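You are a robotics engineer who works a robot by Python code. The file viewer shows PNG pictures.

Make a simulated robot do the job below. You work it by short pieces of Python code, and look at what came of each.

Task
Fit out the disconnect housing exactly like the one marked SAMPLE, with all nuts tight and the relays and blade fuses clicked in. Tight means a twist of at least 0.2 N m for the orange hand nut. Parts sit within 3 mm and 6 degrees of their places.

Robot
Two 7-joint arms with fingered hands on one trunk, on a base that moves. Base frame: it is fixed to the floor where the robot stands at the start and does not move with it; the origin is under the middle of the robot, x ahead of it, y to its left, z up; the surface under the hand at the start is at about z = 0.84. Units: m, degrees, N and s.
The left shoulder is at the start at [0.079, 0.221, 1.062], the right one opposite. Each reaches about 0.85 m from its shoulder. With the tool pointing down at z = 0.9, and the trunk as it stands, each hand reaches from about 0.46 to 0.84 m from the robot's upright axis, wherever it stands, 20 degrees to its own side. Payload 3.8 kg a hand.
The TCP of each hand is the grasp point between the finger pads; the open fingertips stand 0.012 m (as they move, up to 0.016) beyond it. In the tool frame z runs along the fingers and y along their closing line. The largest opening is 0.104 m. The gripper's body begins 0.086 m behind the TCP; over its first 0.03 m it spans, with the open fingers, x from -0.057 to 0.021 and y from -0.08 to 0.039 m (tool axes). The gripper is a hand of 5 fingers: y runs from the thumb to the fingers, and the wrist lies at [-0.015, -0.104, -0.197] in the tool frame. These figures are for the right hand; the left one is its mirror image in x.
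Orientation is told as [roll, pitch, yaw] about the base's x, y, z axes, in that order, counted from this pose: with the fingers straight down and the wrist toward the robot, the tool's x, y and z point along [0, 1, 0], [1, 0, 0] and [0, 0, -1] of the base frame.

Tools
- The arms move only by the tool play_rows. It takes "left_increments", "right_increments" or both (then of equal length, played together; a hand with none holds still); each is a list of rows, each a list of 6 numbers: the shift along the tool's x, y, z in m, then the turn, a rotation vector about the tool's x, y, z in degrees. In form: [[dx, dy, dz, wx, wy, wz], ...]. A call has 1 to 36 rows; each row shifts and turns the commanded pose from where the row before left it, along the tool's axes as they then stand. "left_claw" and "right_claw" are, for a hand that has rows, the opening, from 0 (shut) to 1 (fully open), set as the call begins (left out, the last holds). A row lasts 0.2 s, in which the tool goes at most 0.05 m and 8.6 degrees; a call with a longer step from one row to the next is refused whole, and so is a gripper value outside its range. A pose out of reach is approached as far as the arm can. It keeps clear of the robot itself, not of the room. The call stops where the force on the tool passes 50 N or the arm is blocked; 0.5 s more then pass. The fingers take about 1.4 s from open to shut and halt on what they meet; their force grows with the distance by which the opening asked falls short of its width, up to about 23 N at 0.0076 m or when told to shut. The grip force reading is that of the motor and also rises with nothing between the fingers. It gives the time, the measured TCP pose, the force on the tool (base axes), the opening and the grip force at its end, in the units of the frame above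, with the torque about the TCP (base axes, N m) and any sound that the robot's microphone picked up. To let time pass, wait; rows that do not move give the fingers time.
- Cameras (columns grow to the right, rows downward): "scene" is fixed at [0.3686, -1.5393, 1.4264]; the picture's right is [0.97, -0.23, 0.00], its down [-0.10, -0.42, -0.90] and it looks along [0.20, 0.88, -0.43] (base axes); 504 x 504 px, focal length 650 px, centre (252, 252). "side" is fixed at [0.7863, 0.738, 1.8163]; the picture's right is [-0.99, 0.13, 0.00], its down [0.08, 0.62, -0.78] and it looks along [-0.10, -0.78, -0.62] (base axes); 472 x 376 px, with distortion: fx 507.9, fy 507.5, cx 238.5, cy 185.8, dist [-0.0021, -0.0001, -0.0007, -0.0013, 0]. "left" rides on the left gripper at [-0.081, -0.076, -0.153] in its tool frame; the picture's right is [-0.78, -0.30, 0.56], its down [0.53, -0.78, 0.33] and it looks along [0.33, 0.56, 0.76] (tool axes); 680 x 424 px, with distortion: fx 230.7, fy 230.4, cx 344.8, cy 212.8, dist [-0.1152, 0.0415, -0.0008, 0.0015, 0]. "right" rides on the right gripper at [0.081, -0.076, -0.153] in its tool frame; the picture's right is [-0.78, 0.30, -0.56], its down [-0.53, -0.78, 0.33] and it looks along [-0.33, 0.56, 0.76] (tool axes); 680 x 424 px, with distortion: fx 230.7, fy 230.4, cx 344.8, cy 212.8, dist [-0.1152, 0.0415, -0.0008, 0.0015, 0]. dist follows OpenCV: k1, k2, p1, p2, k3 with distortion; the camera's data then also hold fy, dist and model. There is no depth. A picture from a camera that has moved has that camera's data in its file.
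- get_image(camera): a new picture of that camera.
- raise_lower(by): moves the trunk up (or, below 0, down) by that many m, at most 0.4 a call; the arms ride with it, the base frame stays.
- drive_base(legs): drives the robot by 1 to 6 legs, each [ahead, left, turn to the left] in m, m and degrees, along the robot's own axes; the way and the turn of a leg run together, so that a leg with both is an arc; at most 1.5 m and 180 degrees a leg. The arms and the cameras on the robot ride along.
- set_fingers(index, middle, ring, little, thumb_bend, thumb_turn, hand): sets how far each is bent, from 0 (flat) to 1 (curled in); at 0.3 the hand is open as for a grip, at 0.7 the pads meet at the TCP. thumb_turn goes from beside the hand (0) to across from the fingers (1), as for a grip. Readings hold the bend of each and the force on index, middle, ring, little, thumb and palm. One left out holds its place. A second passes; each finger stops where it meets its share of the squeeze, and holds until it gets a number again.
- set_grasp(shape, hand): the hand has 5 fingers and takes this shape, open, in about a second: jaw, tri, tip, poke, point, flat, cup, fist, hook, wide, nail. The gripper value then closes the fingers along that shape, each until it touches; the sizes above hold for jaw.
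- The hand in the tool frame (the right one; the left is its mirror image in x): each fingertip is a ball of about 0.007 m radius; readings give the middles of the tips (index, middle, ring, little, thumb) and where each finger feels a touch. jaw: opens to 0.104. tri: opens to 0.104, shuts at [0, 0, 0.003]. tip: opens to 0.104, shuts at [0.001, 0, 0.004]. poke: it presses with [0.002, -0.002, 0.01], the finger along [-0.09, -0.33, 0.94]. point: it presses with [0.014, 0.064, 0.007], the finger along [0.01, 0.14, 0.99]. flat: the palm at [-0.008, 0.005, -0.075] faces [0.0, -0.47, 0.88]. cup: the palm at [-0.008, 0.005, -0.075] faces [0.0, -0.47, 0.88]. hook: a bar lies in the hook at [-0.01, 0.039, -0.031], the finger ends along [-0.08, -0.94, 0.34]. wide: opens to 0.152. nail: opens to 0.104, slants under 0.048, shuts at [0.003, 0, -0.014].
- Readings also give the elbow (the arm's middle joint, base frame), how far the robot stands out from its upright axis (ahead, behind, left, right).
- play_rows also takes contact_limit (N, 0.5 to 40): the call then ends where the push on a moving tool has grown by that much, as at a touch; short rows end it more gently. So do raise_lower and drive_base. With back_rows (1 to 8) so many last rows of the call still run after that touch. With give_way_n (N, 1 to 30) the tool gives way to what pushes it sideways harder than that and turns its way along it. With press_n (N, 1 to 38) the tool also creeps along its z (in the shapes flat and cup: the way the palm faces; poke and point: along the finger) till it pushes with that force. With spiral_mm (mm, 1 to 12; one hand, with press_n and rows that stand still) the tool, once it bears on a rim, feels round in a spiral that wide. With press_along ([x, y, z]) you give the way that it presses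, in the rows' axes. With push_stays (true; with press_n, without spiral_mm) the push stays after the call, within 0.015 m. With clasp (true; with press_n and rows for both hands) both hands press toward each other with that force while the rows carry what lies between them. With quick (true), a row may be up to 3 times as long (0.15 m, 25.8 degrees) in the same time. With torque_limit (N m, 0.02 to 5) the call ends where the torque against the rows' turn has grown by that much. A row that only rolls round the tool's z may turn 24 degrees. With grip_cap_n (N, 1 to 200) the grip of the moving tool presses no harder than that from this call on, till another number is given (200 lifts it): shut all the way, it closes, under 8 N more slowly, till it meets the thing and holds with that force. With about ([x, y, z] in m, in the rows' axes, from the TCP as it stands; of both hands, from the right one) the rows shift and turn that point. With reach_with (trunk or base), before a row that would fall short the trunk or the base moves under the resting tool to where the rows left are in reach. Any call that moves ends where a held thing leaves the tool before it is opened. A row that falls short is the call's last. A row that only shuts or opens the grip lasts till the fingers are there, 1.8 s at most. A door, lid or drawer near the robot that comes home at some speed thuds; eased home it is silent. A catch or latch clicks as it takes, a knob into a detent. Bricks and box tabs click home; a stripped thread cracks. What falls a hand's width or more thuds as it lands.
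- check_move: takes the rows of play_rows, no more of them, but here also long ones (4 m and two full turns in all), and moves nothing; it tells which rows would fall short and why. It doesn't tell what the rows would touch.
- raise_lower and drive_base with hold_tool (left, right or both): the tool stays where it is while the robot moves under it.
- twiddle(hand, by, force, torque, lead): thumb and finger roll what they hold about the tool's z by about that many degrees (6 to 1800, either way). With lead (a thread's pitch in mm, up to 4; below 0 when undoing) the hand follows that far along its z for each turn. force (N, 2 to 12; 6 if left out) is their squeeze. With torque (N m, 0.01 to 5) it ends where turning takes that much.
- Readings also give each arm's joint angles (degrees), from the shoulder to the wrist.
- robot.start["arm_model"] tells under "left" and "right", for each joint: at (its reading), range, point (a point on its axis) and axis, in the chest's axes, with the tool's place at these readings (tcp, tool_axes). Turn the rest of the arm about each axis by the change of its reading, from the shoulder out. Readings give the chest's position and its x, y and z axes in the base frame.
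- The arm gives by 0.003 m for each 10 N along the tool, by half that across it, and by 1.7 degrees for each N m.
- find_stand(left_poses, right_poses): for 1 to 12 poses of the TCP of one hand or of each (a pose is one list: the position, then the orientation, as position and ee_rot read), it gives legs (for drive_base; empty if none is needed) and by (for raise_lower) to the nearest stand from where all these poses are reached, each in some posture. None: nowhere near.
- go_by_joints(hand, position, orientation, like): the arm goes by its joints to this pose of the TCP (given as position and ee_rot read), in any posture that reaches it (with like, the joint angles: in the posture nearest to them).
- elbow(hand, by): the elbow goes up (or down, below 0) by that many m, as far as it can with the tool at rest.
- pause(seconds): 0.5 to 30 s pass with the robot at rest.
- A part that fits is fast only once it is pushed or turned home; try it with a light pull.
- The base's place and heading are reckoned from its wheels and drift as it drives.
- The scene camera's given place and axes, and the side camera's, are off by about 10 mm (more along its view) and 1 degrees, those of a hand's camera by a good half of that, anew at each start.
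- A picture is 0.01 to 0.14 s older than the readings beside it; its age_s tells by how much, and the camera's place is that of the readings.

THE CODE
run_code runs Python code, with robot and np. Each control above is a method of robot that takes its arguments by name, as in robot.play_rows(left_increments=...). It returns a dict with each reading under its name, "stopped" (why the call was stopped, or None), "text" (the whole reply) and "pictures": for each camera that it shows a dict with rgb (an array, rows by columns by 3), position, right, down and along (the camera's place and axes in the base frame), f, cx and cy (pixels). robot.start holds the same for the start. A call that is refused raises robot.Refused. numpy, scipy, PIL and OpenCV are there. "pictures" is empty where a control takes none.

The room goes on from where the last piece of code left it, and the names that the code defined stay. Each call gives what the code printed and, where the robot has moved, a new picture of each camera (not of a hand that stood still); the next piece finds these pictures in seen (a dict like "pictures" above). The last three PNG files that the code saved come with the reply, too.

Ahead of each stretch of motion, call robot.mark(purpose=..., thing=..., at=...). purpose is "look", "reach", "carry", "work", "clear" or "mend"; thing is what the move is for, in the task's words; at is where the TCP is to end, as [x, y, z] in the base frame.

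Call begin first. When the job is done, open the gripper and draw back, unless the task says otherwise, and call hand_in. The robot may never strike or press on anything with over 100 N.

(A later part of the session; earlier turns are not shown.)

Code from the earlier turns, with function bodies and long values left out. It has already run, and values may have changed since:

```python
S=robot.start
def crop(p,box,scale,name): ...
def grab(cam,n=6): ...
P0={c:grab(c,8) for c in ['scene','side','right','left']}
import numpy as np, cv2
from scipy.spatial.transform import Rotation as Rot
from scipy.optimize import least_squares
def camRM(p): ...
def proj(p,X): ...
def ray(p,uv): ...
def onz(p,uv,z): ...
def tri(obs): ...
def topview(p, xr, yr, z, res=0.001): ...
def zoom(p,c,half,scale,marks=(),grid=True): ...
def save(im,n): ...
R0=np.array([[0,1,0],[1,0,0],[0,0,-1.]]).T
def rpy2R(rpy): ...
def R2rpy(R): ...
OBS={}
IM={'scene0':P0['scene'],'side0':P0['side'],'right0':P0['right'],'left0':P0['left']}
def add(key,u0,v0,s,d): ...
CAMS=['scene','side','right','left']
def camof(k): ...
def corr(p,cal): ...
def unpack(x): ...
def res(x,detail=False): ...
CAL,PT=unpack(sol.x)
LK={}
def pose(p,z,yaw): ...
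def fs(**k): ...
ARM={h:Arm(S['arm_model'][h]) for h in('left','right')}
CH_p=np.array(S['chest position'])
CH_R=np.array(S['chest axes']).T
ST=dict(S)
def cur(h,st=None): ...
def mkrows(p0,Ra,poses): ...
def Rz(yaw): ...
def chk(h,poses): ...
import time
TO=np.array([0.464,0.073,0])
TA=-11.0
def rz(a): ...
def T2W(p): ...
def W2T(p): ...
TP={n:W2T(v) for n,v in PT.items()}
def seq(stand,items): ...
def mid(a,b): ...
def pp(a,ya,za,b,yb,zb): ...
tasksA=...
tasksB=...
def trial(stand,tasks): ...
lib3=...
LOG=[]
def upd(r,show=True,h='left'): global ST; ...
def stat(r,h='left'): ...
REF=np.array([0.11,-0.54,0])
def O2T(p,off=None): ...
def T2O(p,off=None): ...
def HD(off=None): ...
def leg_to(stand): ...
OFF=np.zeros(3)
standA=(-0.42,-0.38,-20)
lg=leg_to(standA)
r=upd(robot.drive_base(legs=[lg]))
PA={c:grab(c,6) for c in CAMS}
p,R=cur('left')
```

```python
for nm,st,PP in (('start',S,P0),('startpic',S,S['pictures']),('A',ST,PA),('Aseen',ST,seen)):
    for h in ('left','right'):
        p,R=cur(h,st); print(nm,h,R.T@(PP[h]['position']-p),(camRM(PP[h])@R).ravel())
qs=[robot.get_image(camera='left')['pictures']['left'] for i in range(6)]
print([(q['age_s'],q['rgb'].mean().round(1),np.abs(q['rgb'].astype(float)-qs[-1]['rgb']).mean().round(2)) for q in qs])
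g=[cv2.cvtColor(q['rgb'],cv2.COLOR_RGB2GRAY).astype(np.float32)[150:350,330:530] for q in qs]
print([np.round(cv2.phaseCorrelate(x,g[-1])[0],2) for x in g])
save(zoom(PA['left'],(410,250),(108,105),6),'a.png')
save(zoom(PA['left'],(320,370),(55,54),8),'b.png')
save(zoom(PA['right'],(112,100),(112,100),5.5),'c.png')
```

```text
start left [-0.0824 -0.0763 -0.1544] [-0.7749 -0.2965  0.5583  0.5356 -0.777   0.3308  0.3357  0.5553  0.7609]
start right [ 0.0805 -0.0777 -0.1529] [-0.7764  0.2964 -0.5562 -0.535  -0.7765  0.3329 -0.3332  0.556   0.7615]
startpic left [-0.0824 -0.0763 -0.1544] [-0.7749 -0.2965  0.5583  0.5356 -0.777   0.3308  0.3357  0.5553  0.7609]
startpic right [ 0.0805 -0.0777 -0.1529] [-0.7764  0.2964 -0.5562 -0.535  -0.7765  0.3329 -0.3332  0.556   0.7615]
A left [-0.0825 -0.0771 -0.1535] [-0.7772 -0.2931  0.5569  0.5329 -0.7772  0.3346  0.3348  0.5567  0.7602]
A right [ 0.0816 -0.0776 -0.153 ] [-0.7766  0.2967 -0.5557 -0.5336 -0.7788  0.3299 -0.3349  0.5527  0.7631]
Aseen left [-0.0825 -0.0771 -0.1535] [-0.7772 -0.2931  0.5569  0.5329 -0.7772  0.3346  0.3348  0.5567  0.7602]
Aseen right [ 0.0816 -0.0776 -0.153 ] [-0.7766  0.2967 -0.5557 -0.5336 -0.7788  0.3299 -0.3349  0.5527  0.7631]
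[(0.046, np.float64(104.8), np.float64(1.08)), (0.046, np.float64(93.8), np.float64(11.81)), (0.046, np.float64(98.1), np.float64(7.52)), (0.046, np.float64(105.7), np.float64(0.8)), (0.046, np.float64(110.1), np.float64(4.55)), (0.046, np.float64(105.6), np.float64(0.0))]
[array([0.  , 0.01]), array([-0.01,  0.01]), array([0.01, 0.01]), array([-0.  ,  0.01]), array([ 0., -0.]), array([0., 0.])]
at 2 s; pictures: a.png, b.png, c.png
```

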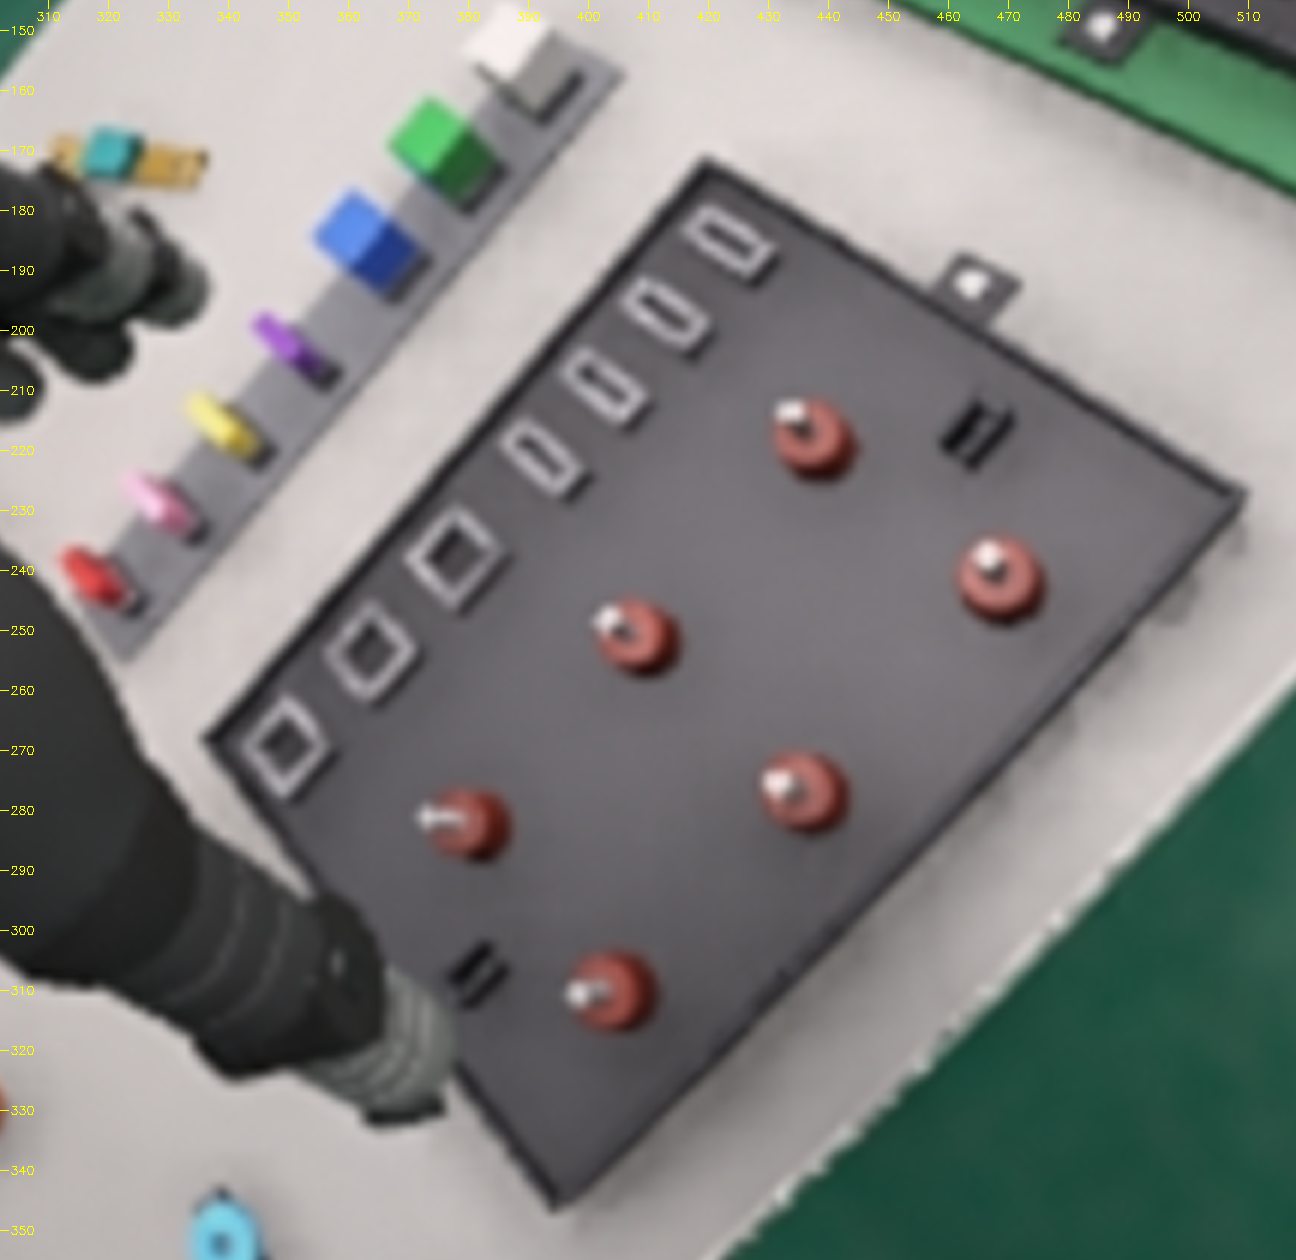

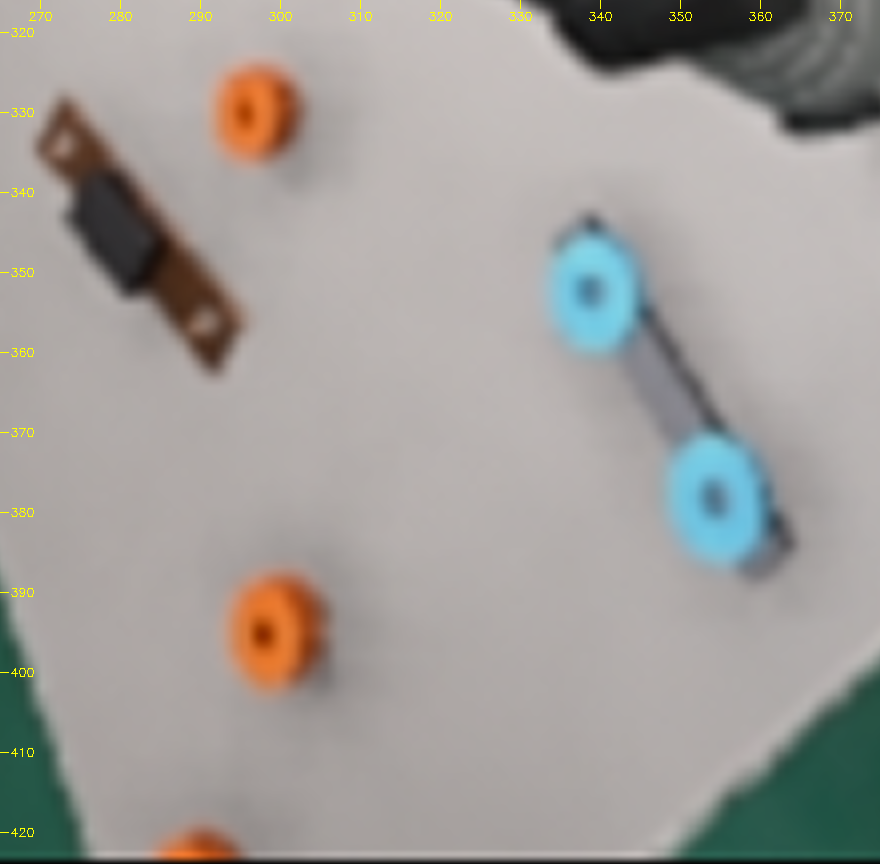

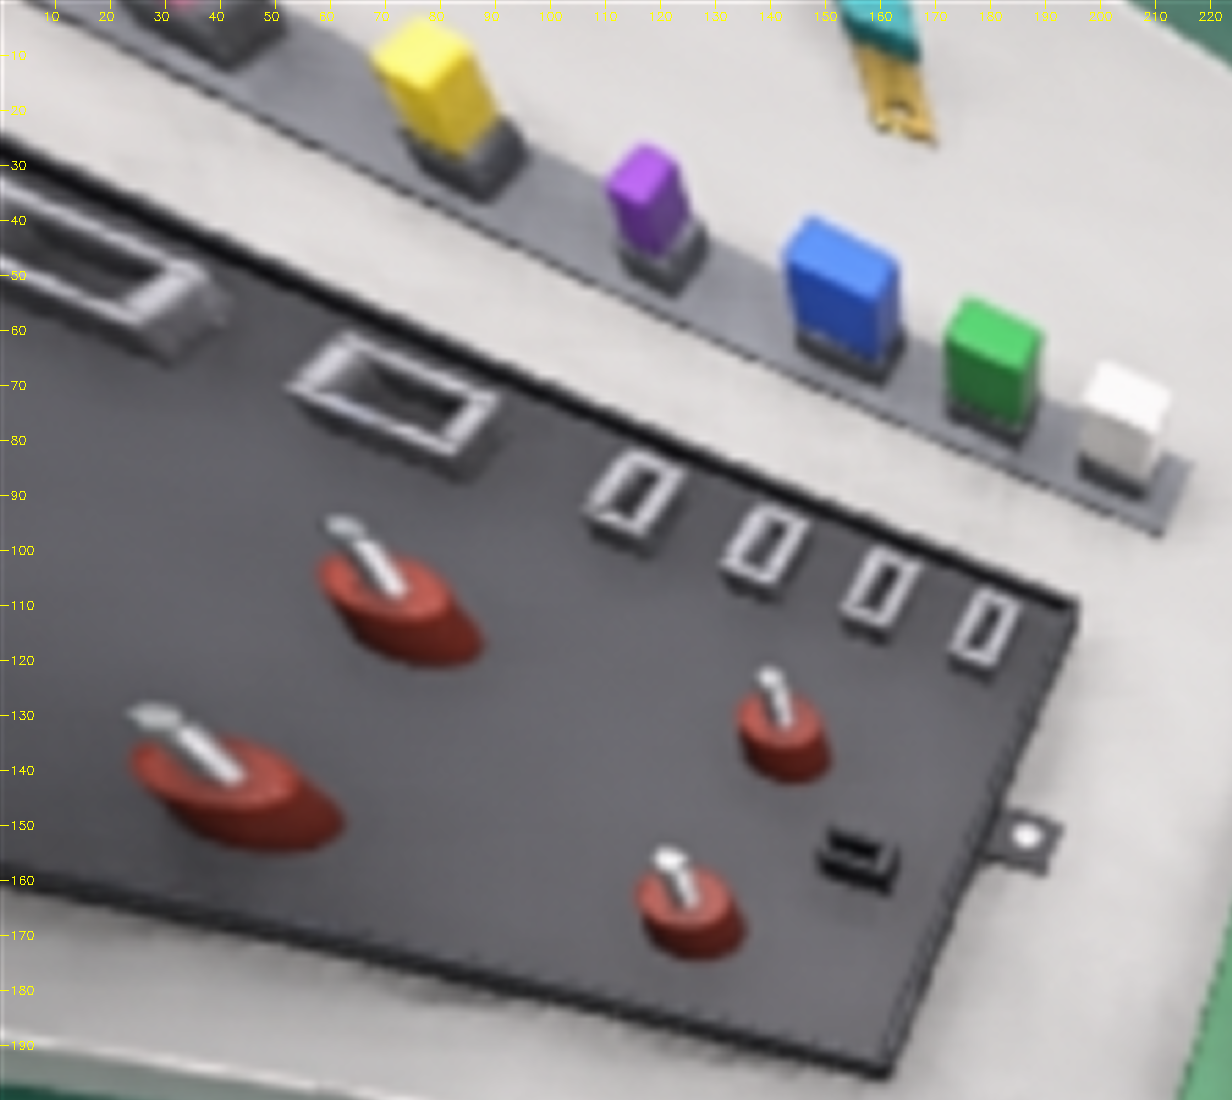

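```python
IM['leftA0']=PA['left']; IM['rightA0']=PA['right']
STAND={k:0 for k in IM}; STAND['leftA0']=1; STAND['rightA0']=1
add('leftA0',302,145,6,dict(tFR=(790,411),tNR=(988,555),tFM=(608,619),tNM=(777,784),tFL=(431,817),tNL=(580,994),S7=(729,241),S6=(666,314),S5=(604,386),S4=(541,458),S3=(451,555),S2=(368,650),S1=(283,745),scR=(970,282),cFR=(705,156),cNR=(1247,490),cFL=(201,739),cNL=(557,1210),blue=(349,224),green=(424,133),white=(500,40),purple=(277,330),yellow=(210,409),pink=(148,490),red=(85,567)))
add('leftA0',265,316,8,dict(n3=(245,112),n2=(263,634),w2=(589,290),w1=(714,498),K1a=(204,323),K1b=(63,146)))
add('rightA0',0,0,5.5,dict(tFM=(343,526),tNM=(156,716),tFR=(770,678),tNR=(669,859),S3=(396,393),S4=(636,491),S5=(765,543),S6=(881,588),S7=(985,627),scR=(1026,835),cFR=(1079,601),cNR=(889,1076),yellow=(421,47),purple=(643,170),blue=(841,255),green=(993,330),white=(1126,395)))
lib4='''
from scipy.sparse import lil_matrix
MODEL={}
for r_,u_ in (('N',0.075),('F',0.150)):
    for c_,v_ in (('L',-0.448),('M',-0.538),('R',-0.628)):
        MODEL['t'+r_+c_]=(u_,v_); MODEL['b'+r_+c_]=(u_,v_)
def inT(p,cal,off,jit=None):
    q=corr(p,cal); Rm=rz(-HD(off)); M=camRM(q)@Rm.T; pos=O2T(q['position'],off)
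    if jit is not None:
        pos=pos+jit[:3]; M=M@Rot.from_rotvec(jit[3:]).as_matrix().T
    q['position']=pos; q['right'],q['down'],q['along']=M
    return q
def TC(k): return inT(IM[k],CAL[camof(k)],OFFS[STAND[k]],JIT.get(k))
GROUPS=[['n%d'%i for i in range(1,7)],['K1a','K1b','K2a','K2b','WHa','WHb','TEa','TEb'],['tNL','tNM','tNR','tFL','tFM','tFR'],['bNL','bNM','bNR','bFL','bFM','bFR'],['S1','S2','S3'],['S4','S5','S6','S7'],['w1','w2'],['red','pink','yellow','purple'],['blue','green','white'],['cNL','cNR','cFL','cFR'],['scL','scR']]
def BA(show=True,thr=0.8):
    global CAL,OFFS,JIT,OFF
    names=[n for n in OBS if len(OBS[n])>=2 or n in TP]
    for n in names:
        if n not in TP: TP[n]=tri([(TC(k),uv) for k,uv in OBS[n].items()])[0]
    hk=[k for k in IM if camof(k) in('left','right')]; ns=len(OFFS)
    i1=32+3*ns; i2=i1+6*len(hk)
    idx={k:np.array([i for i,n in enumerate(names) if k in OBS[n]],int) for k in IM}
    uvs={k:np.array([OBS[names[i]][k] for i in idx[k]]) for k in IM}
    sig={k:np.array([(0.7 if names[i][0] in 'cB' and names[i] not in() else 0.5 if names[i] in('red','pink','yellow','purple','blue','green','white') else 0.3) for i in idx[k]])[:,None] for k in IM}
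    ni={n:i for i,n in enumerate(names)}
    def un(x): return {c:x[8*i:8*i+8] for i,c in enumerate(CAMS)},x[32:i1].reshape(-1,3),dict(zip(hk,x[i1:i2].reshape(-1,6))),x[i2:].reshape(-1,3)
    def res(x,detail=False):
        cal,offs,jit,pt=un(x); r=[]; det=[]
        for k in IM:
            if len(idx[k])==0: continue
            e=proj(inT(IM[k],cal[camof(k)],offs[STAND[k]],jit.get(k)),pt[idx[k]])-uvs[k]
            r.append((e/sig[k]).ravel())
            if detail: det+=[(k,names[i],ee.round(1)) for i,ee in zip(idx[k],e)]
        if detail: return det
        for c in CAMS:
            s=1 if c in('scene','side') else 0.55
            r+=[cal[c][:3]/(0.008*s),cal[c][3:6]/(np.radians(0.8)*s),cal[c][6:]/0.4]
        r.append((offs/[0.03,0.03,3]).ravel())
        for k in hk: r.append(jit[k]/np.r_[[0.0004]*3,[np.radians(0.1)]*3])
        for g in GROUPS:
            z=pt[[ni[n] for n in g if n in ni],2]; r.append((z-z.mean())/0.0003)
        r.append(np.array([(pt[ni[n],:2]-MODEL[n])/0.0001 for n in MODEL if n in ni]).ravel())
        for a in('K1','K2','WH','TE'): r.append([(np.linalg.norm(pt[ni[a+'a']]-pt[ni[a+'b']])-0.09)/0.0003])
        for g in (['S%d'%i for i in range(1,8)],['red','pink','yellow','purple','blue','green','white']):
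            u=pt[[ni[n] for n in g],0]; r.append((u-u.mean())/0.0004)
        return np.concatenate(r)
    x0=np.concatenate([CAL[c] for c in CAMS]+[np.ravel(OFFS)]+[JIT.get(k,np.zeros(6)) for k in hk]+[TP[n] for n in names])
    sol=least_squares(res,x0,loss='soft_l1',f_scale=1.5,x_scale='jac',max_nfev=25)
    CAL,OFFS,JIT,pt=un(sol.x); OFFS=[o.copy() for o in OFFS]; OFF=OFFS[-1]
    for n,p in zip(names,pt): TP[n]=p
    for n in('K1','K2','WH','TE'): TP[n]=(TP[n+'a']+TP[n+'b'])/2
    if show:
        cov=np.linalg.inv(sol.jac.T@sol.jac); sd=np.sqrt(np.diag(cov))
        print('left cal',CAL['left'][:3]*1000,np.degrees(CAL['left'][3:6]),CAL['left'][6:],'sd',sd[24:27]*1000)
        print('offs',np.array(OFFS),'sd',sd[i1-3:i1])
        print('outliers',[d for d in res(sol.x,True) if np.linalg.norm(d[2])>thr])
        print('z',{n:round(TP[n][2],4) for n in('tNL','bNL','n1','w1','K1a','S1','S4','blue','red')},'sd z',sd[i2+3*ni['tNL']+2])
'''
open('lib4.py','w').write(lib4); exec(lib4)
OFFS=[np.zeros(3),np.zeros(3)]; JIT={}
t0=time.time(); BA(); print(time.time()-t0)
print({k:(v[:3]*1000).round(1).tolist()+np.degrees(v[3:]).round(2).tolist() for k,v in JIT.items()})
print({n:TP[n].round(4).tolist() for n in ('w1','w2','K1a','K1b','n1','n2','n3')})
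```

```text
left cal [7.023  2.6649 1.1551] [-0.3907  0.01   -0.2573] [0.0047 0.0123] sd [3.5236 3.1394 2.986 ]
offs [[-0.0006  0.0002 -0.0477]
 [ 0.0003 -0.0027 -0.7078]] sd [0.0034 0.0034 0.2477]
outliers [('scene0', 'cNR', array([0.2, 1.3])), ('right0', 'cFL', array([-0.5, -0.8])), ('right0', 'K2a', array([ 0.4, -1. ])), ('right0', 'yellow', array([0.3, 1. ])), ('right0', 'purple', array([0.4, 0.7])), ('right0', 'green', array([0.2, 1.4])), ('left0', 'cFL', array([ 0.4, -0.7])), ('leftA0', 'red', array([-1. ,  0.5])), ('leftA0', 'pink', array([-1. ,  0.7])), ('leftA0', 'yellow', array([-0.4,  0.9])), ('rightA0', 'cNR', array([-0.6, -1.5]))]
z {'tNL': np.float64(0.8864), 'bNL': np.float64(0.8642), 'n1': np.float64(0.8512), 'w1': np.float64(0.8466), 'K1a': np.float64(0.8379), 'S1': np.float64(0.8571), 'S4': np.float64(0.8571), 'blue': np.float64(0.8805), 'red': np.float64(0.8725)} sd z 0.003191156170492917
7.435429573059082
{'right0': [-0.1, -0.1, 0.1, 0.0, -0.01, 0.01], 'left0': [0.0, 0.1, -0.1, 0.08, -0.0, 0.03], 'leftA0': [-0.1, -0.1, 0.0, -0.06, 0.05, -0.01], 'rightA0': [0.1, 0.1, -0.1, -0.02, -0.02, -0.0]}
{'w1': [0.05, -0.2686, 0.8466], 'w2': [0.1101, -0.2683, 0.8466], 'K1a': [0.1938, -0.1313, 0.8379], 'K1b': [0.2799, -0.1051, 0.8379], 'n1': [0.069, -0.0503, 0.8512], 'n2': [0.105, -0.1165, 0.8513], 'n3': [0.2261, -0.1943, 0.8513]}
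at 2 s; pictures: none, as the robot has not moved
```

```python
lib5='''
def RT(yaw,roll=0,pitch=0): return rz(HD())@rz(yaw)@rpy2R([roll,pitch,0])
def sync():
    global CMD
    CMD=cur('left')
def cmdT():
    return O2T(CMD[0]),R2rpy(rz(-HD())@CMD[1])
def fillet(pts,rad):
    pts=[np.asarray(p,float) for p in pts]; out=[pts[0]]
    for i in range(1,len(pts)-1):
        a,b,c=pts[i-1],pts[i],pts[i+1]; la,lc=np.linalg.norm(a-b),np.linalg.norm(c-b)
        if la<1e-6 or lc<1e-6: continue
        ra=min(rad,la*(0.9 if i==1 else 0.5)); rc=min(rad,lc*(0.9 if i==len(pts)-2 else 0.5))
        p0=b+(a-b)/la*ra; p2=b+(c-b)/lc*rc
        for t in np.linspace(0,1,14): out.append((1-t)**2*p0+2*t*(1-t)*b+t*t*p2)
    out.append(pts[-1]); return np.array(out)
def plan(pT,Rg,via=(),step=0.045,rad=0.06,rot=(0,1),astep=8.0,nmin=1):
    p0,Ra=CMD; pts=fillet([p0]+[T2O(v) for v in via]+[T2O(pT)],rad)
    s=np.r_[0,np.cumsum(np.linalg.norm(np.diff(pts,axis=0),axis=1)+1e-9)]; L=s[-1]
    rv=Rot.from_matrix(Ra.T@Rg).as_rotvec()
    for n in range(nmin,60):
        w=np.ones(n)
        if n>=4:
            w[0]=0.4; w[-1]=0.3
            if n>=6: w[1]=0.8; w[-2]=0.65
        f=np.cumsum(w)/w.sum()
        fr=np.clip((f-rot[0])/(rot[1]-rot[0]),0,1)
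        if np.max(w)/w.sum()*L<=step and np.max(np.diff(np.r_[0,fr]))*np.degrees(np.linalg.norm(rv))<=astep: break
    return [(np.array([np.interp(a*L,s,pts[:,i]) for i in range(3)]),Ra@Rot.from_rotvec(b*rv).as_matrix()) for a,b in zip(f,fr)]
def play(poses,claw=None,check=True,show=True,**kw):
    global CMD
    rows=mkrows(CMD[0],CMD[1],poses)
    if check:
        t=robot.check_move(left_increments=rows)['text']
        if 'every row is in reach' not in t: raise RuntimeError(t)
    if claw is not None: kw['left_claw']=float(claw)
    r=robot.play_rows(left_increments=rows,**kw); upd(r,False)
    global LAST; LAST=r
    CMD=poses[-1]
    p,R=cur('left'); e=O2T(p)-O2T(CMD[0])
    if show: stat(r); print('    meas-cmd mm',(e*1000).round(1),'deg',np.degrees(Rot.from_matrix(R@CMD[1].T).as_rotvec()).round(2),'elbow z',ST['left_elbow'][2],'q',np.round(ST['left_joint angles']).astype(int).tolist())
    if r.get('stopped') or 'press_n' in kw or 'give_way_n' in kw: sync()
    return r
def go(pT,yaw,via=(),claw=None,step=0.045,rad=0.06,rot=(0,1),nmin=1,hold=0,roll=0,pitch=0,**kw):
    ps=plan(pT,RT(yaw,roll,pitch),via,step,rad,rot,nmin=nmin)
    return play(ps+[ps[-1]]*hold,claw,**kw)
def still(n=1,claw=None,**kw): return play([CMD]*n,claw,check=False,**kw)
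def mark(purpose,thing,pT): robot.mark(purpose=purpose,thing=thing,at=[round(float(v),4) for v in T2O(pT)])
def P3(p,z,d=(0,0)): return np.array([p[0]+d[0],p[1]+d[1],z])
def snap(key,n=3):
    IM[key]=grab(camof(key),n); STAND[key]=len(OFFS)-1; POSE[key]=(cur('left'),CMD,np.array(ST['left_fingertips'])); return TC(key)
def toolT(st=None):
    p,R=cur('left',st); return O2T(p),rz(-HD())@R
def tipsT():
    p,R=toolT(); return np.array(ST['left_fingertips'])@R.T+p
def circ(c,r,n=40):
    a=np.linspace(0,2*np.pi,n,endpoint=False); return np.asarray(c)+r*np.c_[np.cos(a),np.sin(a),0*a]
def fixedcam(c,n=3): return inT(grab(c,n),CAL[c],OFFS[0])
'''
open('lib5.py','w').write(lib5); exec(lib5)
POSE={}
tgt=P3(TP['w2'],0.885)
mark('reach','washer',tgt)
r=upd(robot.set_grasp(shape='tri',hand='left')); print(ST['left_fingertips'],ST['left_bend'])
sync()
r=go(tgt,-80,via=[P3(TP['w2'],0.96,(0,-0.02))],claw=0.5,rad=0.12,rot=(0,0.9)); print(ST['left_fingertips'],ST['left_bend'])
```

```text
t 2.9 stop: None | T [ 0.0729 -0.5263  1.1686] rpy [ -0.1   0.1 -19.6] F [ 0.2  0.4 -0.1] M [-0.01  0.01 -0.04] w 0.1017 g 0.0 ff [0.0, 0.1, 0.0, 0.1, 0.1, 0.1]
[[-0.0072, 0.0581, 0.0034], [0.0091, 0.059, 0.0039], [0.0257, -0.0073, -0.0493], [0.0363, -0.0087, -0.0553], [-0.001, -0.059, 0.0023]] [0.31, 0.3, 0.92, 0.92, 0.3, 0.97]
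t 6.3 stop: None | T [ 0.1104 -0.2682  0.8886] rpy [ -0.   -0.1 -79.8] F [ 0.5  0.1 -0.2] M [-0.03  0.03  0.04] w 0.0514 g 0.0 ff [0.0, 0.1, 0.1, 0.0, 0.2, 0.1]
    {"left joints allow a turn about the tool's z of": [150.0, -180.0]}
    meas-cmd mm [0.3 0.2 3.6] deg [-0.1   0.    0.19] elbow z 1.0579 q [75, 86, -56, 116, 111, -64, -35]
[[-0.0093, 0.0324, 0.0044], [0.0083, 0.033, 0.0038], [0.0243, -0.0069, -0.0551], [0.037, -0.0078, -0.0616], [-0.0005, -0.0336, 0.0031]] [0.5, 0.5, 0.95, 0.96, 0.5, 1.0]
at 6 s; pictures: scene, left, side
```

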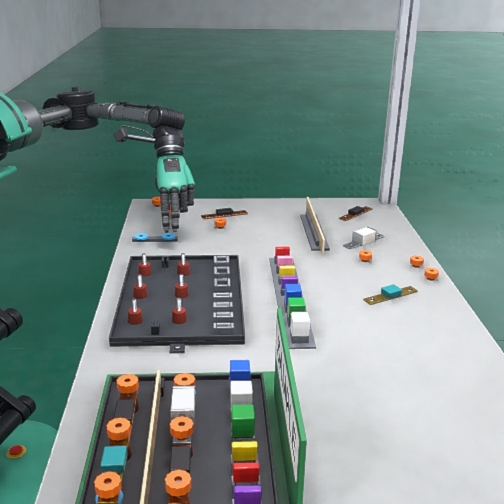

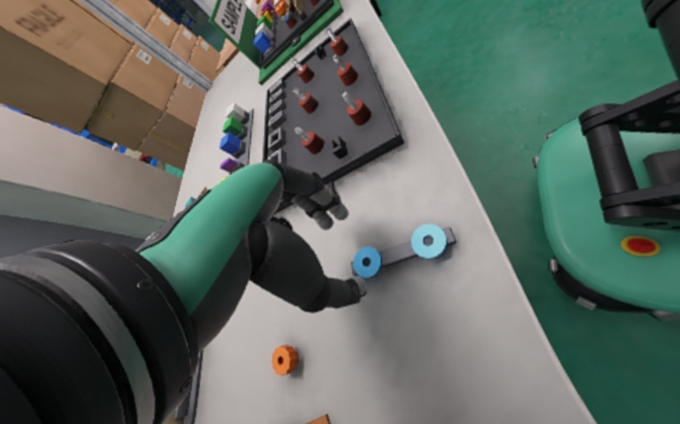

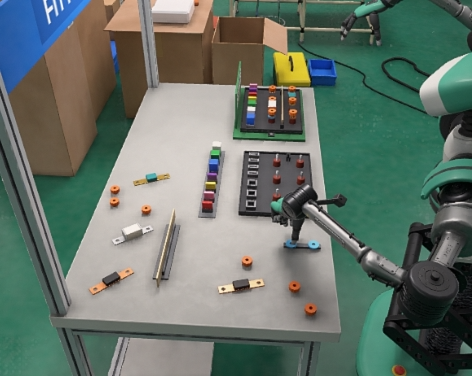

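```python
c=snap('leftA1'); print(O2T(IM['leftA1']['position']), toolT()[0]+toolT()[1]@np.array([-0.081,-0.076,-0.153]))
tips=tipsT(); print(tips)
mk=[proj(c,TP[n]) for n in TP if n[0] in'twSbn']+[proj(c,t) for t in tips[[0,1,4]]]
save(zoom(c,(378,245),(85,68),8,mk),'a.png')
save(zoom(c,(328,105),(85,85),7,mk),'b.png')
sc=fixedcam('scene'); 
im1=zoom(sc,(168,222),(38,26),14,[proj(sc,t) for t in tips[[0,1,4]]]+[proj(sc,TP['w2'])])
im2=zoom(c,(285,360),(30,26),14,mk)
save(np.hstack([im1,im2]),'c.png')
```

```text
[ 0.0154 -0.2082  1.043 ] [ 0.0172 -0.2074  1.0415]
[[ 0.107  -0.3017  0.8843]
 [ 0.1244 -0.2992  0.8849]
 [ 0.1331 -0.257   0.9437]
 [ 0.1455 -0.2538  0.9502]
 [ 0.104  -0.2352  0.8854]]
at 6 s; pictures: a.png, b.png, c.png
```

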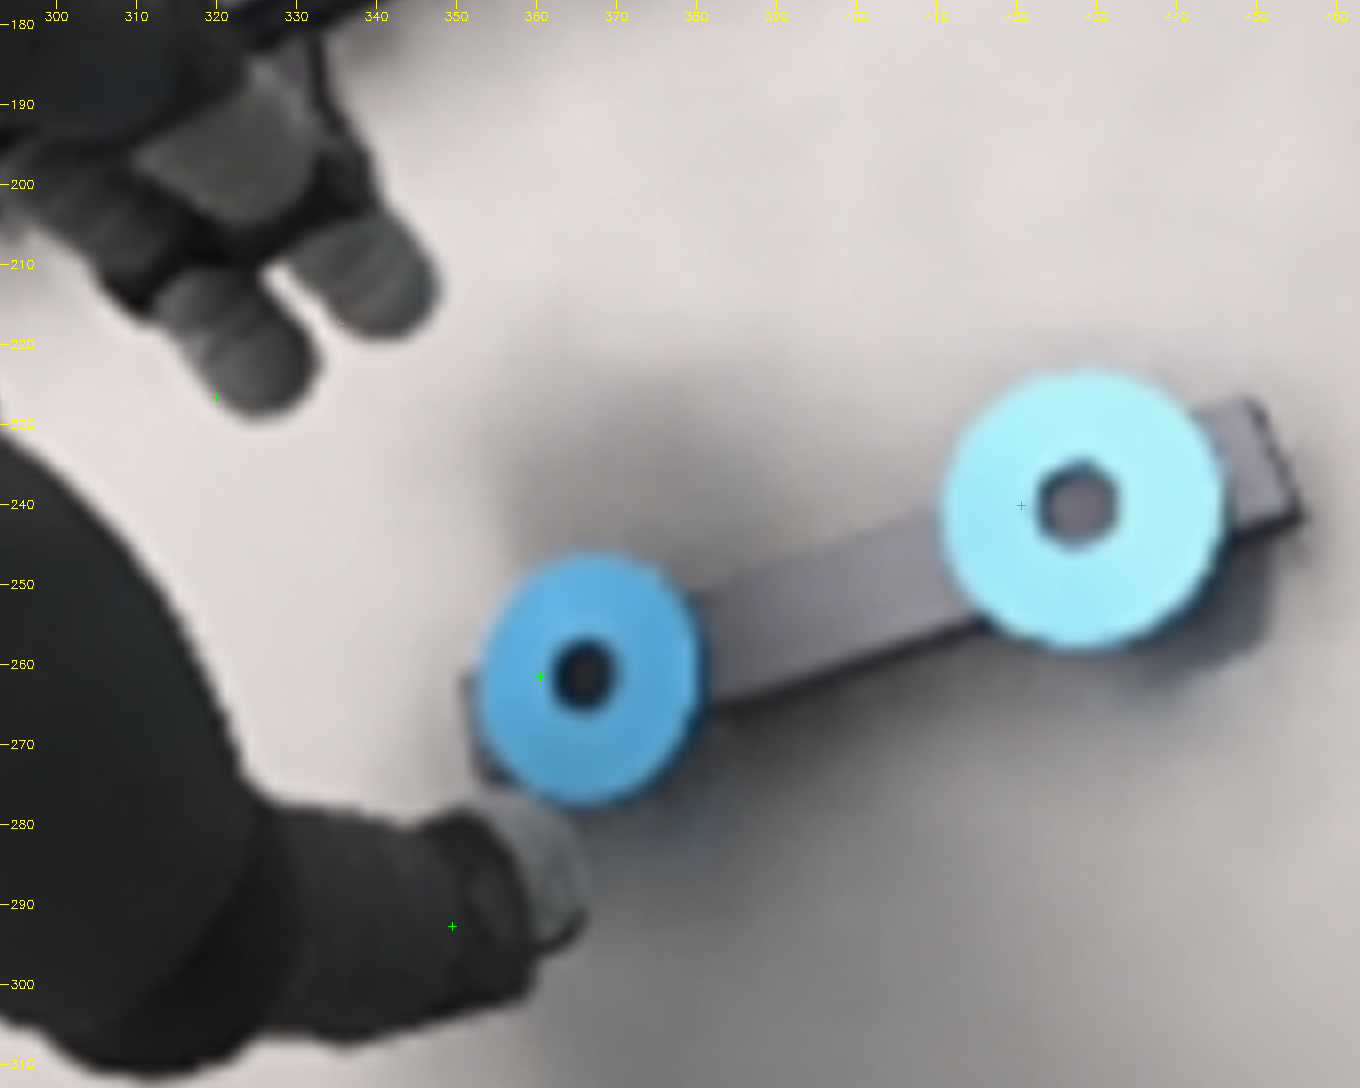

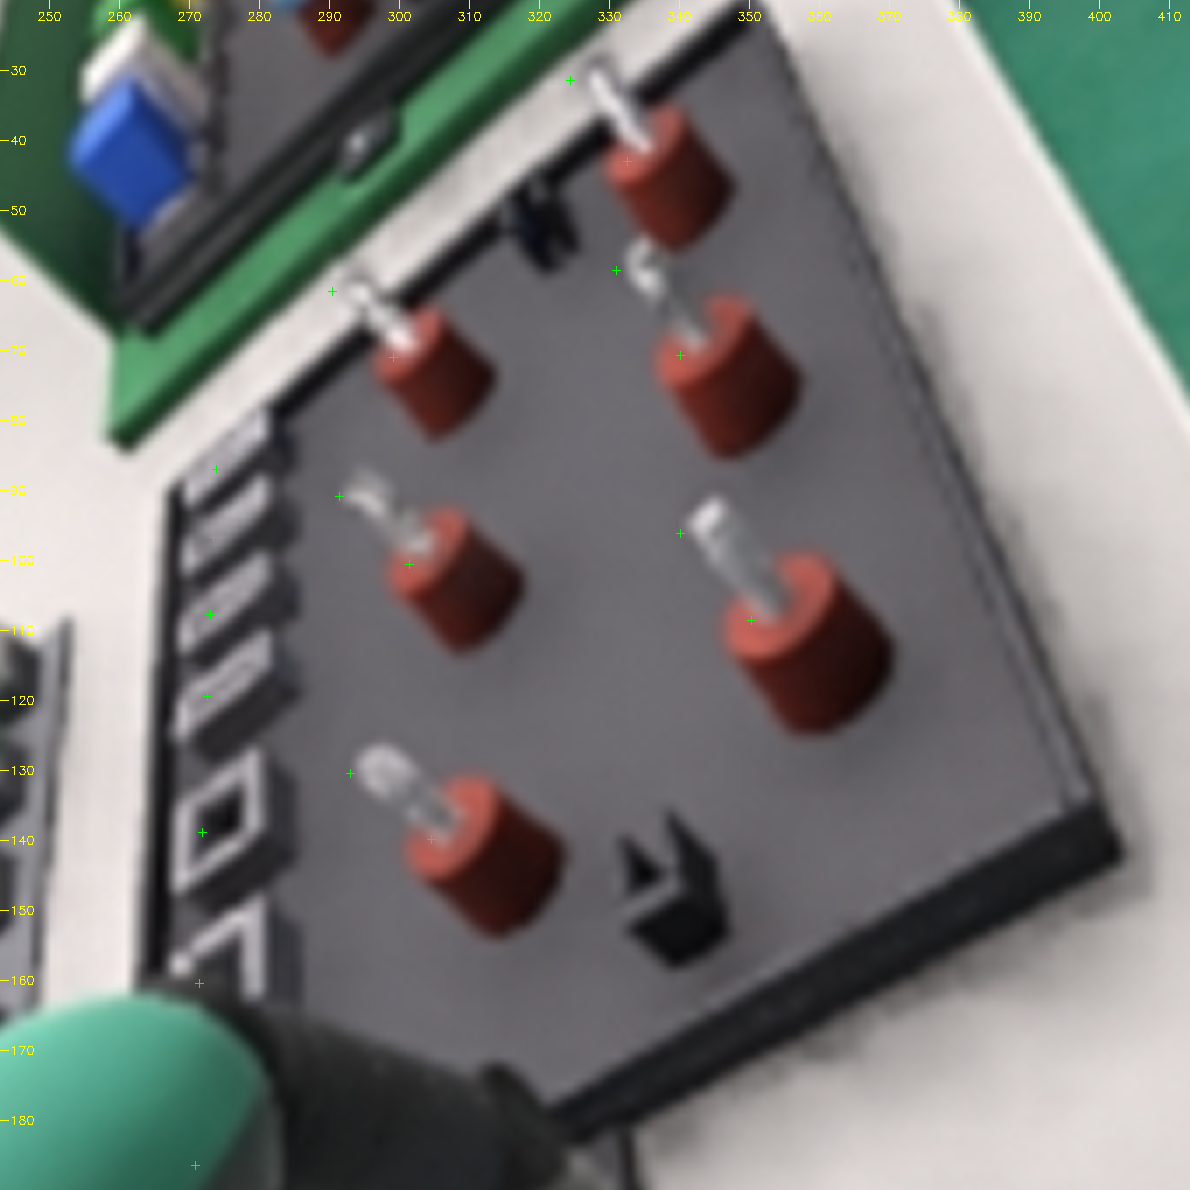

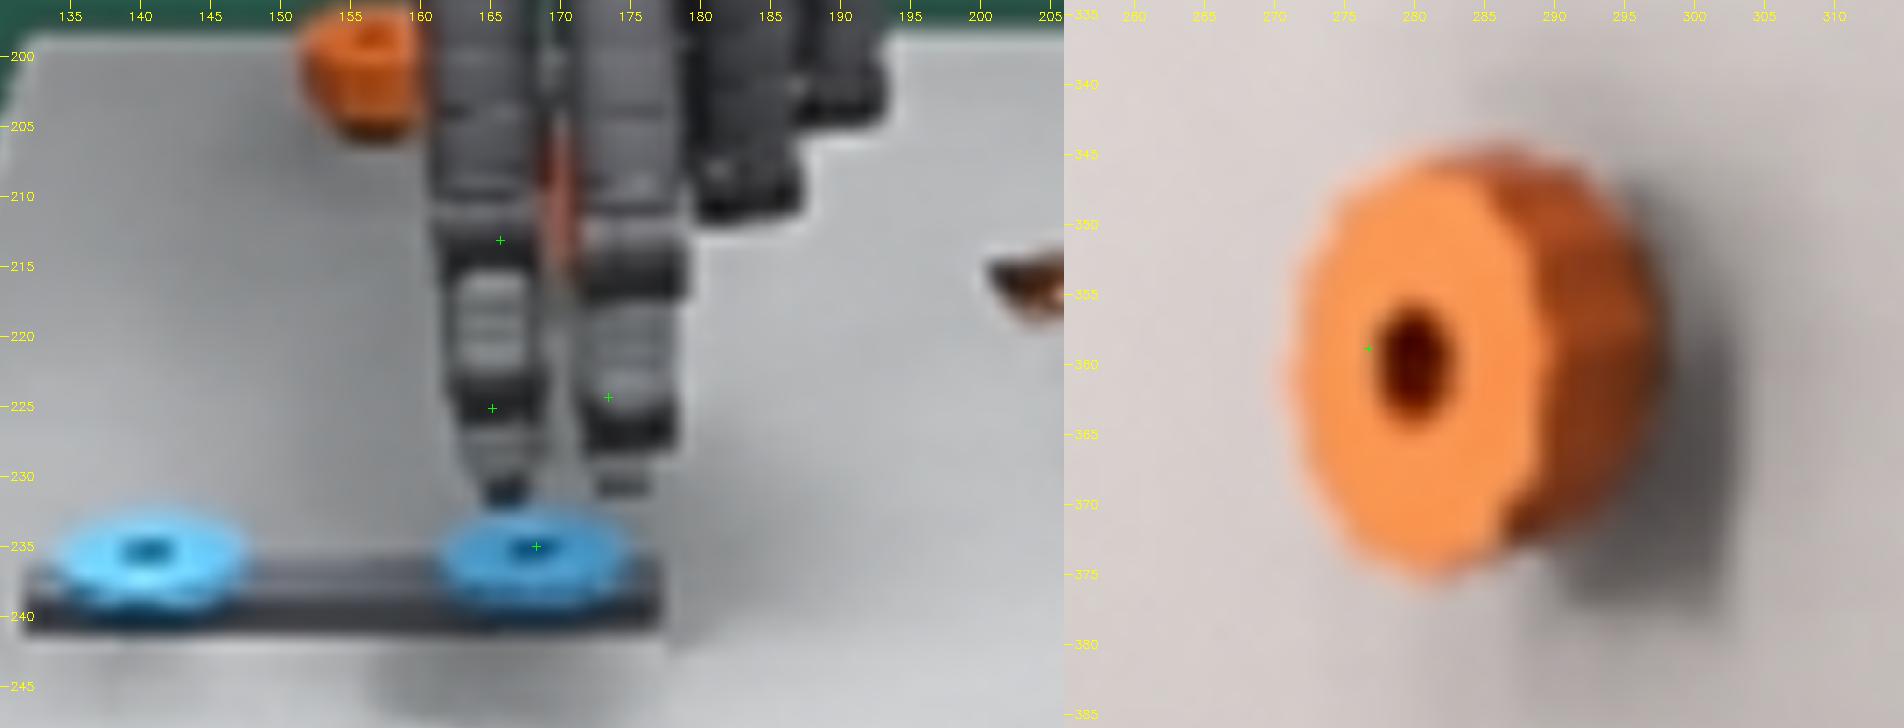

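```python
add('leftA1',293,177,8,dict(w2=(585,677),w1=(1078,505)))
add('leftA1',243,20,7,dict(tFL=(378,768),bFL=(441,828),tNL=(708,517),bNL=(778,607),tFM=(363,489),bFM=(425,553),tNM=(640,258),bNM=(703,345),tFR=(350,281),bFR=(409,346),tNR=(595,73),bNR=(646,147),S3=(219,821),S4=(226,686),cNL=(1090,797)))
add('leftA1',255,334,14,dict(n3=(349,364)))
BA()
print({n:TP[n].round(4).tolist() for n in ('w1','w2','K1a','K1b','n1','n2','n3')})
c=TC('leftA1'); tips=tipsT()
print('hand pred',proj(c,tips[[0,1,4]]),'obs',np.array([293,177])+np.array([[382,285],[261,365]])/8)
sc=fixedcam('scene'); print('scene pred',proj(sc,tips[[0,1]]),'obs (166.1,228.8),(174.6,228.2)')
print({k:(v[:3]*1000).round(1).tolist()+np.degrees(v[3:]).round(2).tolist() for k,v in JIT.items()})
sd=fixedcam('side')
save(zoom(sd,(300,225),(32,32),14,[proj(sd,t) for t in tips[[0,1,4]]]+[proj(sd,TP['w2'])]),'a.png')
```

```text
left cal [4.6852 6.4081 0.4714] [-0.4328 -0.0495 -0.3674] [-0.0634 -0.1387] sd [2.1305 1.807  2.5231]
offs [[ 0.0015 -0.0028 -0.2099]
 [ 0.0017 -0.0075 -0.8514]] sd [0.0011 0.0012 0.208 ]
outliers [('scene0', 'cNR', array([0.2, 1.3])), ('right0', 'cFL', array([-0.5, -0.8])), ('right0', 'K2a', array([ 0.4, -1. ])), ('right0', 'yellow', array([0.3, 1. ])), ('right0', 'purple', array([0.4, 0.7])), ('right0', 'green', array([0.2, 1.5])), ('left0', 'cFL', array([ 0.4, -0.7])), ('leftA0', 'red', array([-1. ,  0.5])), ('leftA0', 'pink', array([-1. ,  0.7])), ('leftA0', 'yellow', array([-0.3,  0.9])), ('rightA0', 'cNR', array([-0.7, -1.6])), ('leftA1', 'bFL', array([1.5, 0.2]))]
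z {'tNL': np.float64(0.8868), 'bNL': np.float64(0.865), 'n1': np.float64(0.8518), 'w1': np.float64(0.8468), 'K1a': np.float64(0.8385), 'S1': np.float64(0.8577), 'S4': np.float64(0.8576), 'blue': np.float64(0.881), 'red': np.float64(0.873)} sd z 0.003270948902999101
{'w1': [0.0499, -0.2683, 0.8468], 'w2': [0.11, -0.2681, 0.8468], 'K1a': [0.1938, -0.1312, 0.8385], 'K1b': [0.2799, -0.105, 0.8384], 'n1': [0.0691, -0.0501, 0.8518], 'n2': [0.1051, -0.1163, 0.8519], 'n3': [0.2262, -0.1944, 0.852]}
hand pred [[338.2766 212.8473]
 [322.9162 222.235 ]
 [352.755  287.3551]] obs [[340.75  212.625]
 [325.625 222.625]]
scene pred [[165.9931 226.2432]
 [174.2376 225.465 ]] obs (166.1,228.8),(174.6,228.2)
{'right0': [-0.0, -0.1, 0.1, 0.01, -0.01, 0.0], 'left0': [0.0, 0.1, -0.1, 0.07, 0.01, 0.02], 'leftA0': [-0.2, -0.1, 0.1, -0.04, 0.07, -0.02], 'rightA0': [0.1, 0.1, -0.1, -0.01, -0.01, 0.01], 'leftA1': [0.1, -0.0, -0.0, -0.04, 0.01, 0.02]}
at 6 s; pictures: a.png
```

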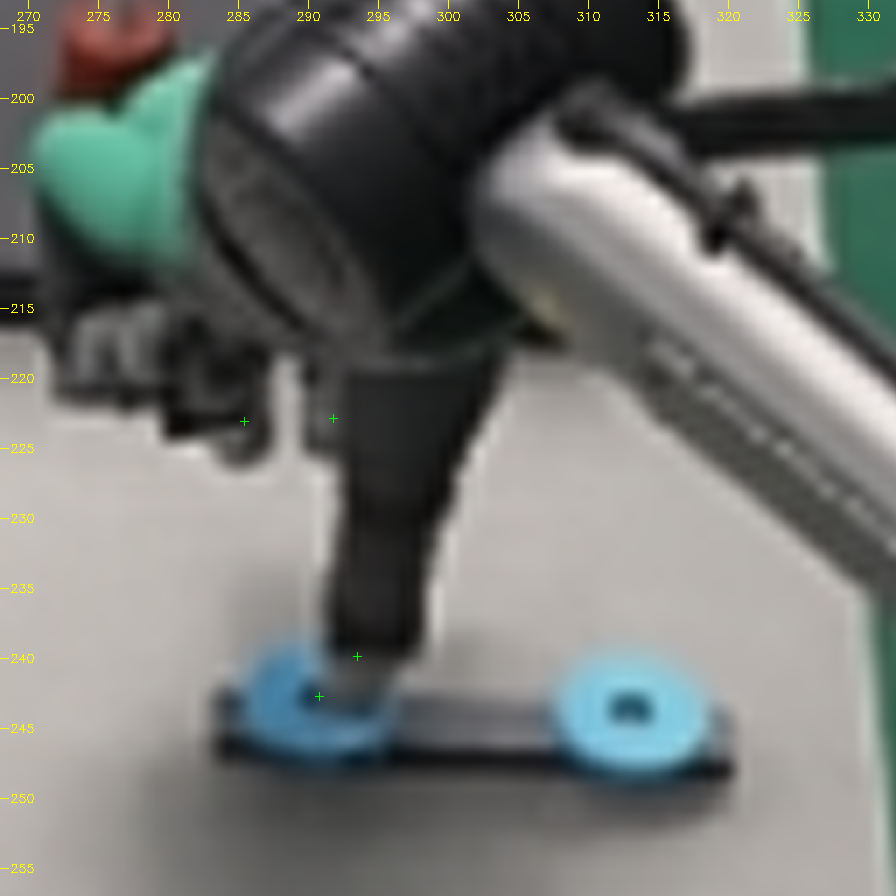

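```python
src=open('lib4.py').read()
src=src.replace("        r.append((offs/[0.03,0.03,3]).ravel())","""        for (cam,pk,pt_,uv,sg) in TOOLOBS:
            if cam=='left': e=proj(corr(camTool(),cal['left']),pt_)-uv
            else:
                p_,R_=POSE[pk][0]; e=proj(inT(P0[cam],cal[cam],offs[0]),O2T(p_+R_@pt_,offs[STAND[pk]]))-uv
            r.append(e/sg)
        for (n_,z_,sg) in ZOBS: r.append([(pt[ni[n_],2]-z_)/sg])
        r.append((offs/[0.03,0.03,3]).ravel())""")
src+='''
def relall():
    ps=[];Ms=[]
    for k in POSE:
        if camof(k)!='left': continue
        p,R=POSE[k][0]; ps.append(R.T@(IM[k]['position']-p)); Ms.append(camRM(IM[k])@R)
    global CT_
    q=dict(IM['left0']); q['position']=np.mean(ps,0); q['right'],q['down'],q['along']=np.mean(Ms,0); CT_=q
    return np.array(ps)
def camTool(): return CT_
def CT(): return corr(CT_,CAL['left'])
'''
open('lib4.py','w').write(src); exec(src)
POSE['left0']=(cur('left',S),None,None); POSE['leftA0']=(cur('left',LOG[0]),None,None)
print(relall())
ft=np.array(ST['left_fingertips'])
TOOLOBS=[('left','leftA1',ft[0],np.array([340.75,212.6]),0.7),('left','leftA1',ft[1],np.array([325.6,222.6]),0.7),
 ('scene','leftA1',ft[0],np.array([166.1,228.6]),0.8),('scene','leftA1',ft[1],np.array([174.6,228.0]),0.8),
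 ('side','leftA1',ft[1],np.array([285.1,223.9]),0.6),('side','leftA1',ft[4],np.array([293.2,241.3]),0.8)]
ZOBS=[]
OBS['bFL'].pop('leftA1')
BA(thr=1.2)
print({n:TP[n].round(4).tolist() for n in ('w1','w2','K1a','K1b','n1','n2','n3')})
c=TC('leftA1'); tips=tipsT(); print(toolT()[0])
print('hand pred',proj(CT(),ft[[0,1,4]]))
sc=fixedcam('scene'); print('scene pred',proj(sc,tips[[0,1]]))
sd=fixedcam('side'); print(proj(sd,tips[[1,4]]))
z=TP['w1'][2]
save(zoom(c,(398,250),(65,32),10,[proj(c,circ(TP[n],r)) for n in('w1','w2') for r in(0.0045,0.015)]),'a.png')
```

```text
[[-0.0829 -0.0756 -0.1545]
 [-0.0824 -0.0763 -0.1544]
 [-0.0825 -0.0771 -0.1535]]
left cal [ 2.6055  5.1148 -2.9951] [-0.4282 -0.0615 -0.3337] [-0.0317 -0.1854] sd [0.6291 0.6868 1.0421]
offs [[ 0.002  -0.0029 -0.2098]
 [ 0.0021 -0.0078 -0.8449]] sd [0.0009 0.0006 0.1777]
outliers [('scene0', 'cNR', array([0.1, 1.3])), ('right0', 'green', array([0.2, 1.5])), ('leftA0', 'pink', array([-1. ,  0.8])), ('rightA0', 'cNR', array([-0.7, -1.6]))]
z {'tNL': np.float64(0.8911), 'bNL': np.float64(0.8693), 'n1': np.float64(0.8563), 'w1': np.float64(0.8513), 'K1a': np.float64(0.843), 'S1': np.float64(0.862), 'S4': np.float64(0.8619), 'blue': np.float64(0.8853), 'red': np.float64(0.8774)} sd z 0.0008819887856333282
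{'w1': [0.05, -0.2683, 0.8513], 'w2': [0.1101, -0.2681, 0.8513], 'K1a': [0.1938, -0.1313, 0.843], 'K1b': [0.2799, -0.1051, 0.843], 'n1': [0.0692, -0.0502, 0.8563], 'n2': [0.1051, -0.1164, 0.8564], 'n3': [0.2262, -0.1945, 0.8565]}
[ 0.1129 -0.2733  0.8886]
hand pred [[340.8354 212.9682]
 [325.6655 222.1924]
 [355.4171 286.0486]]
scene pred [[166.212  228.1866]
 [174.45   227.4066]]
[[285.1932 224.159 ]
 [293.2858 240.9441]]
at 6 s; pictures: a.png
```

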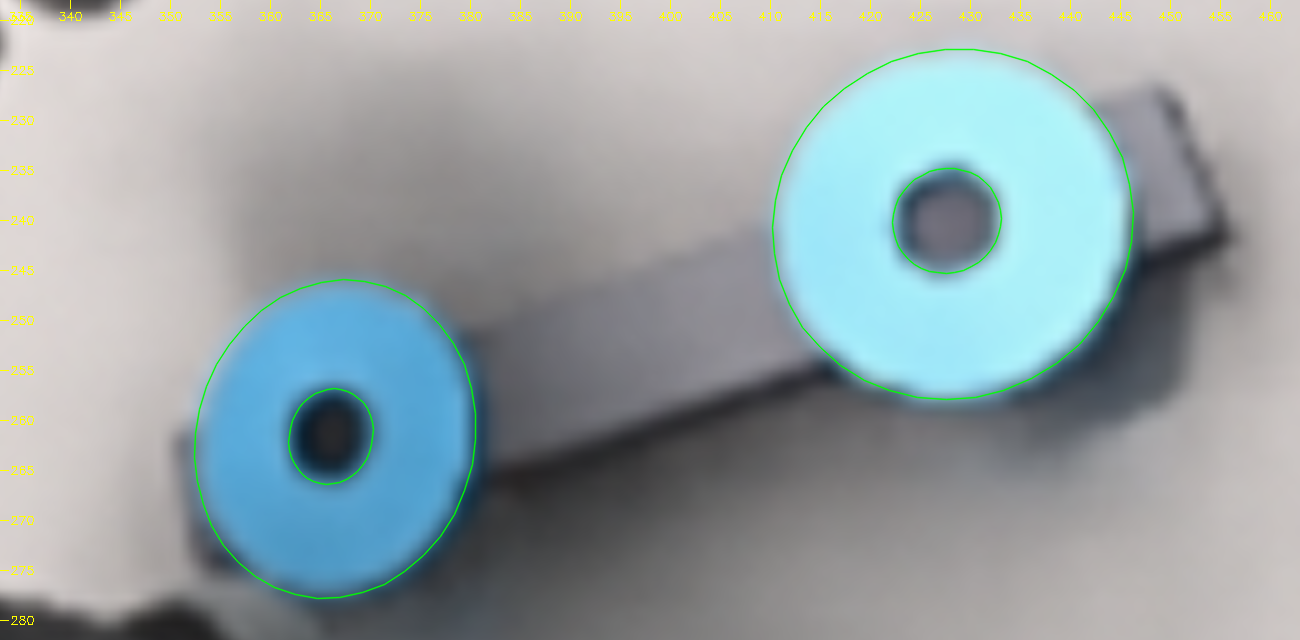

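```python
sync()
def tcp_for(obj,yaw,off):
    # TCP xy so that obj lies at tool offset off=(x,y)
    Rm=rz(yaw)@R0
    return np.asarray(obj)[:2]-(Rm@np.array([off[0],off[1],0]))[:2]
g=P3(tcp_for(TP['w2'],-82,(-0.0005,0.0005)),0.853)
mark('reach','washer',g)
r=go(g,-82,via=[P3(g,0.868)],claw=0.42,step=0.012,rad=0.01,rot=(0,0.6),hold=2); print(ST['left_fingertips'])
c=snap('leftA2'); print(relall()[-1]); tips=tipsT()
sc=fixedcam('scene')
im1=zoom(sc,(168,232),(30,22),14,[proj(sc,t) for t in tips[[0,1,4]]]+[proj(sc,TP['w2'])])
im2=zoom(c,(350,250),(44,44),7,[proj(c,circ(TP['w2'],r)) for r in(0.0045,0.015)]+[proj(c,t) for t in tips[[0,1,4]]])
save(np.hstack([im1,im2]),'a.png')
```

```text
t 7.8 stop: None | T [ 0.1094 -0.2658  0.8532] rpy [  0.    0.4 -82. ] F [0.6 0.5 0.9] M [-0.02  0.02  0.02] w 0.0442 g 0.1 ff [0.0, 0.0, 0.0, 0.0, 0.0, 0.0]
    {'left_mean force': [-0.26, -0.02, -0.28], 'right_mean force': [-0.29, -0.05, -0.03], "left joints allow a turn about the tool's z of": [150.0, -180.0]}
    meas-cmd mm [-1.1  1.8  0.2] deg [ 0.4  -0.02 -0.04] elbow z 1.0556 q [71, 88, -59, 116, 111, -60, -40]
[[-0.0091, 0.0273, 0.0031], [0.0089, 0.0295, 0.0032], [0.0243, -0.0069, -0.0551], [0.037, -0.0078, -0.0616], [-0.0003, -0.0292, 0.0028]]
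[-0.0811 -0.0749 -0.1547]
at 8 s; pictures: scene, left, side, a.png
```

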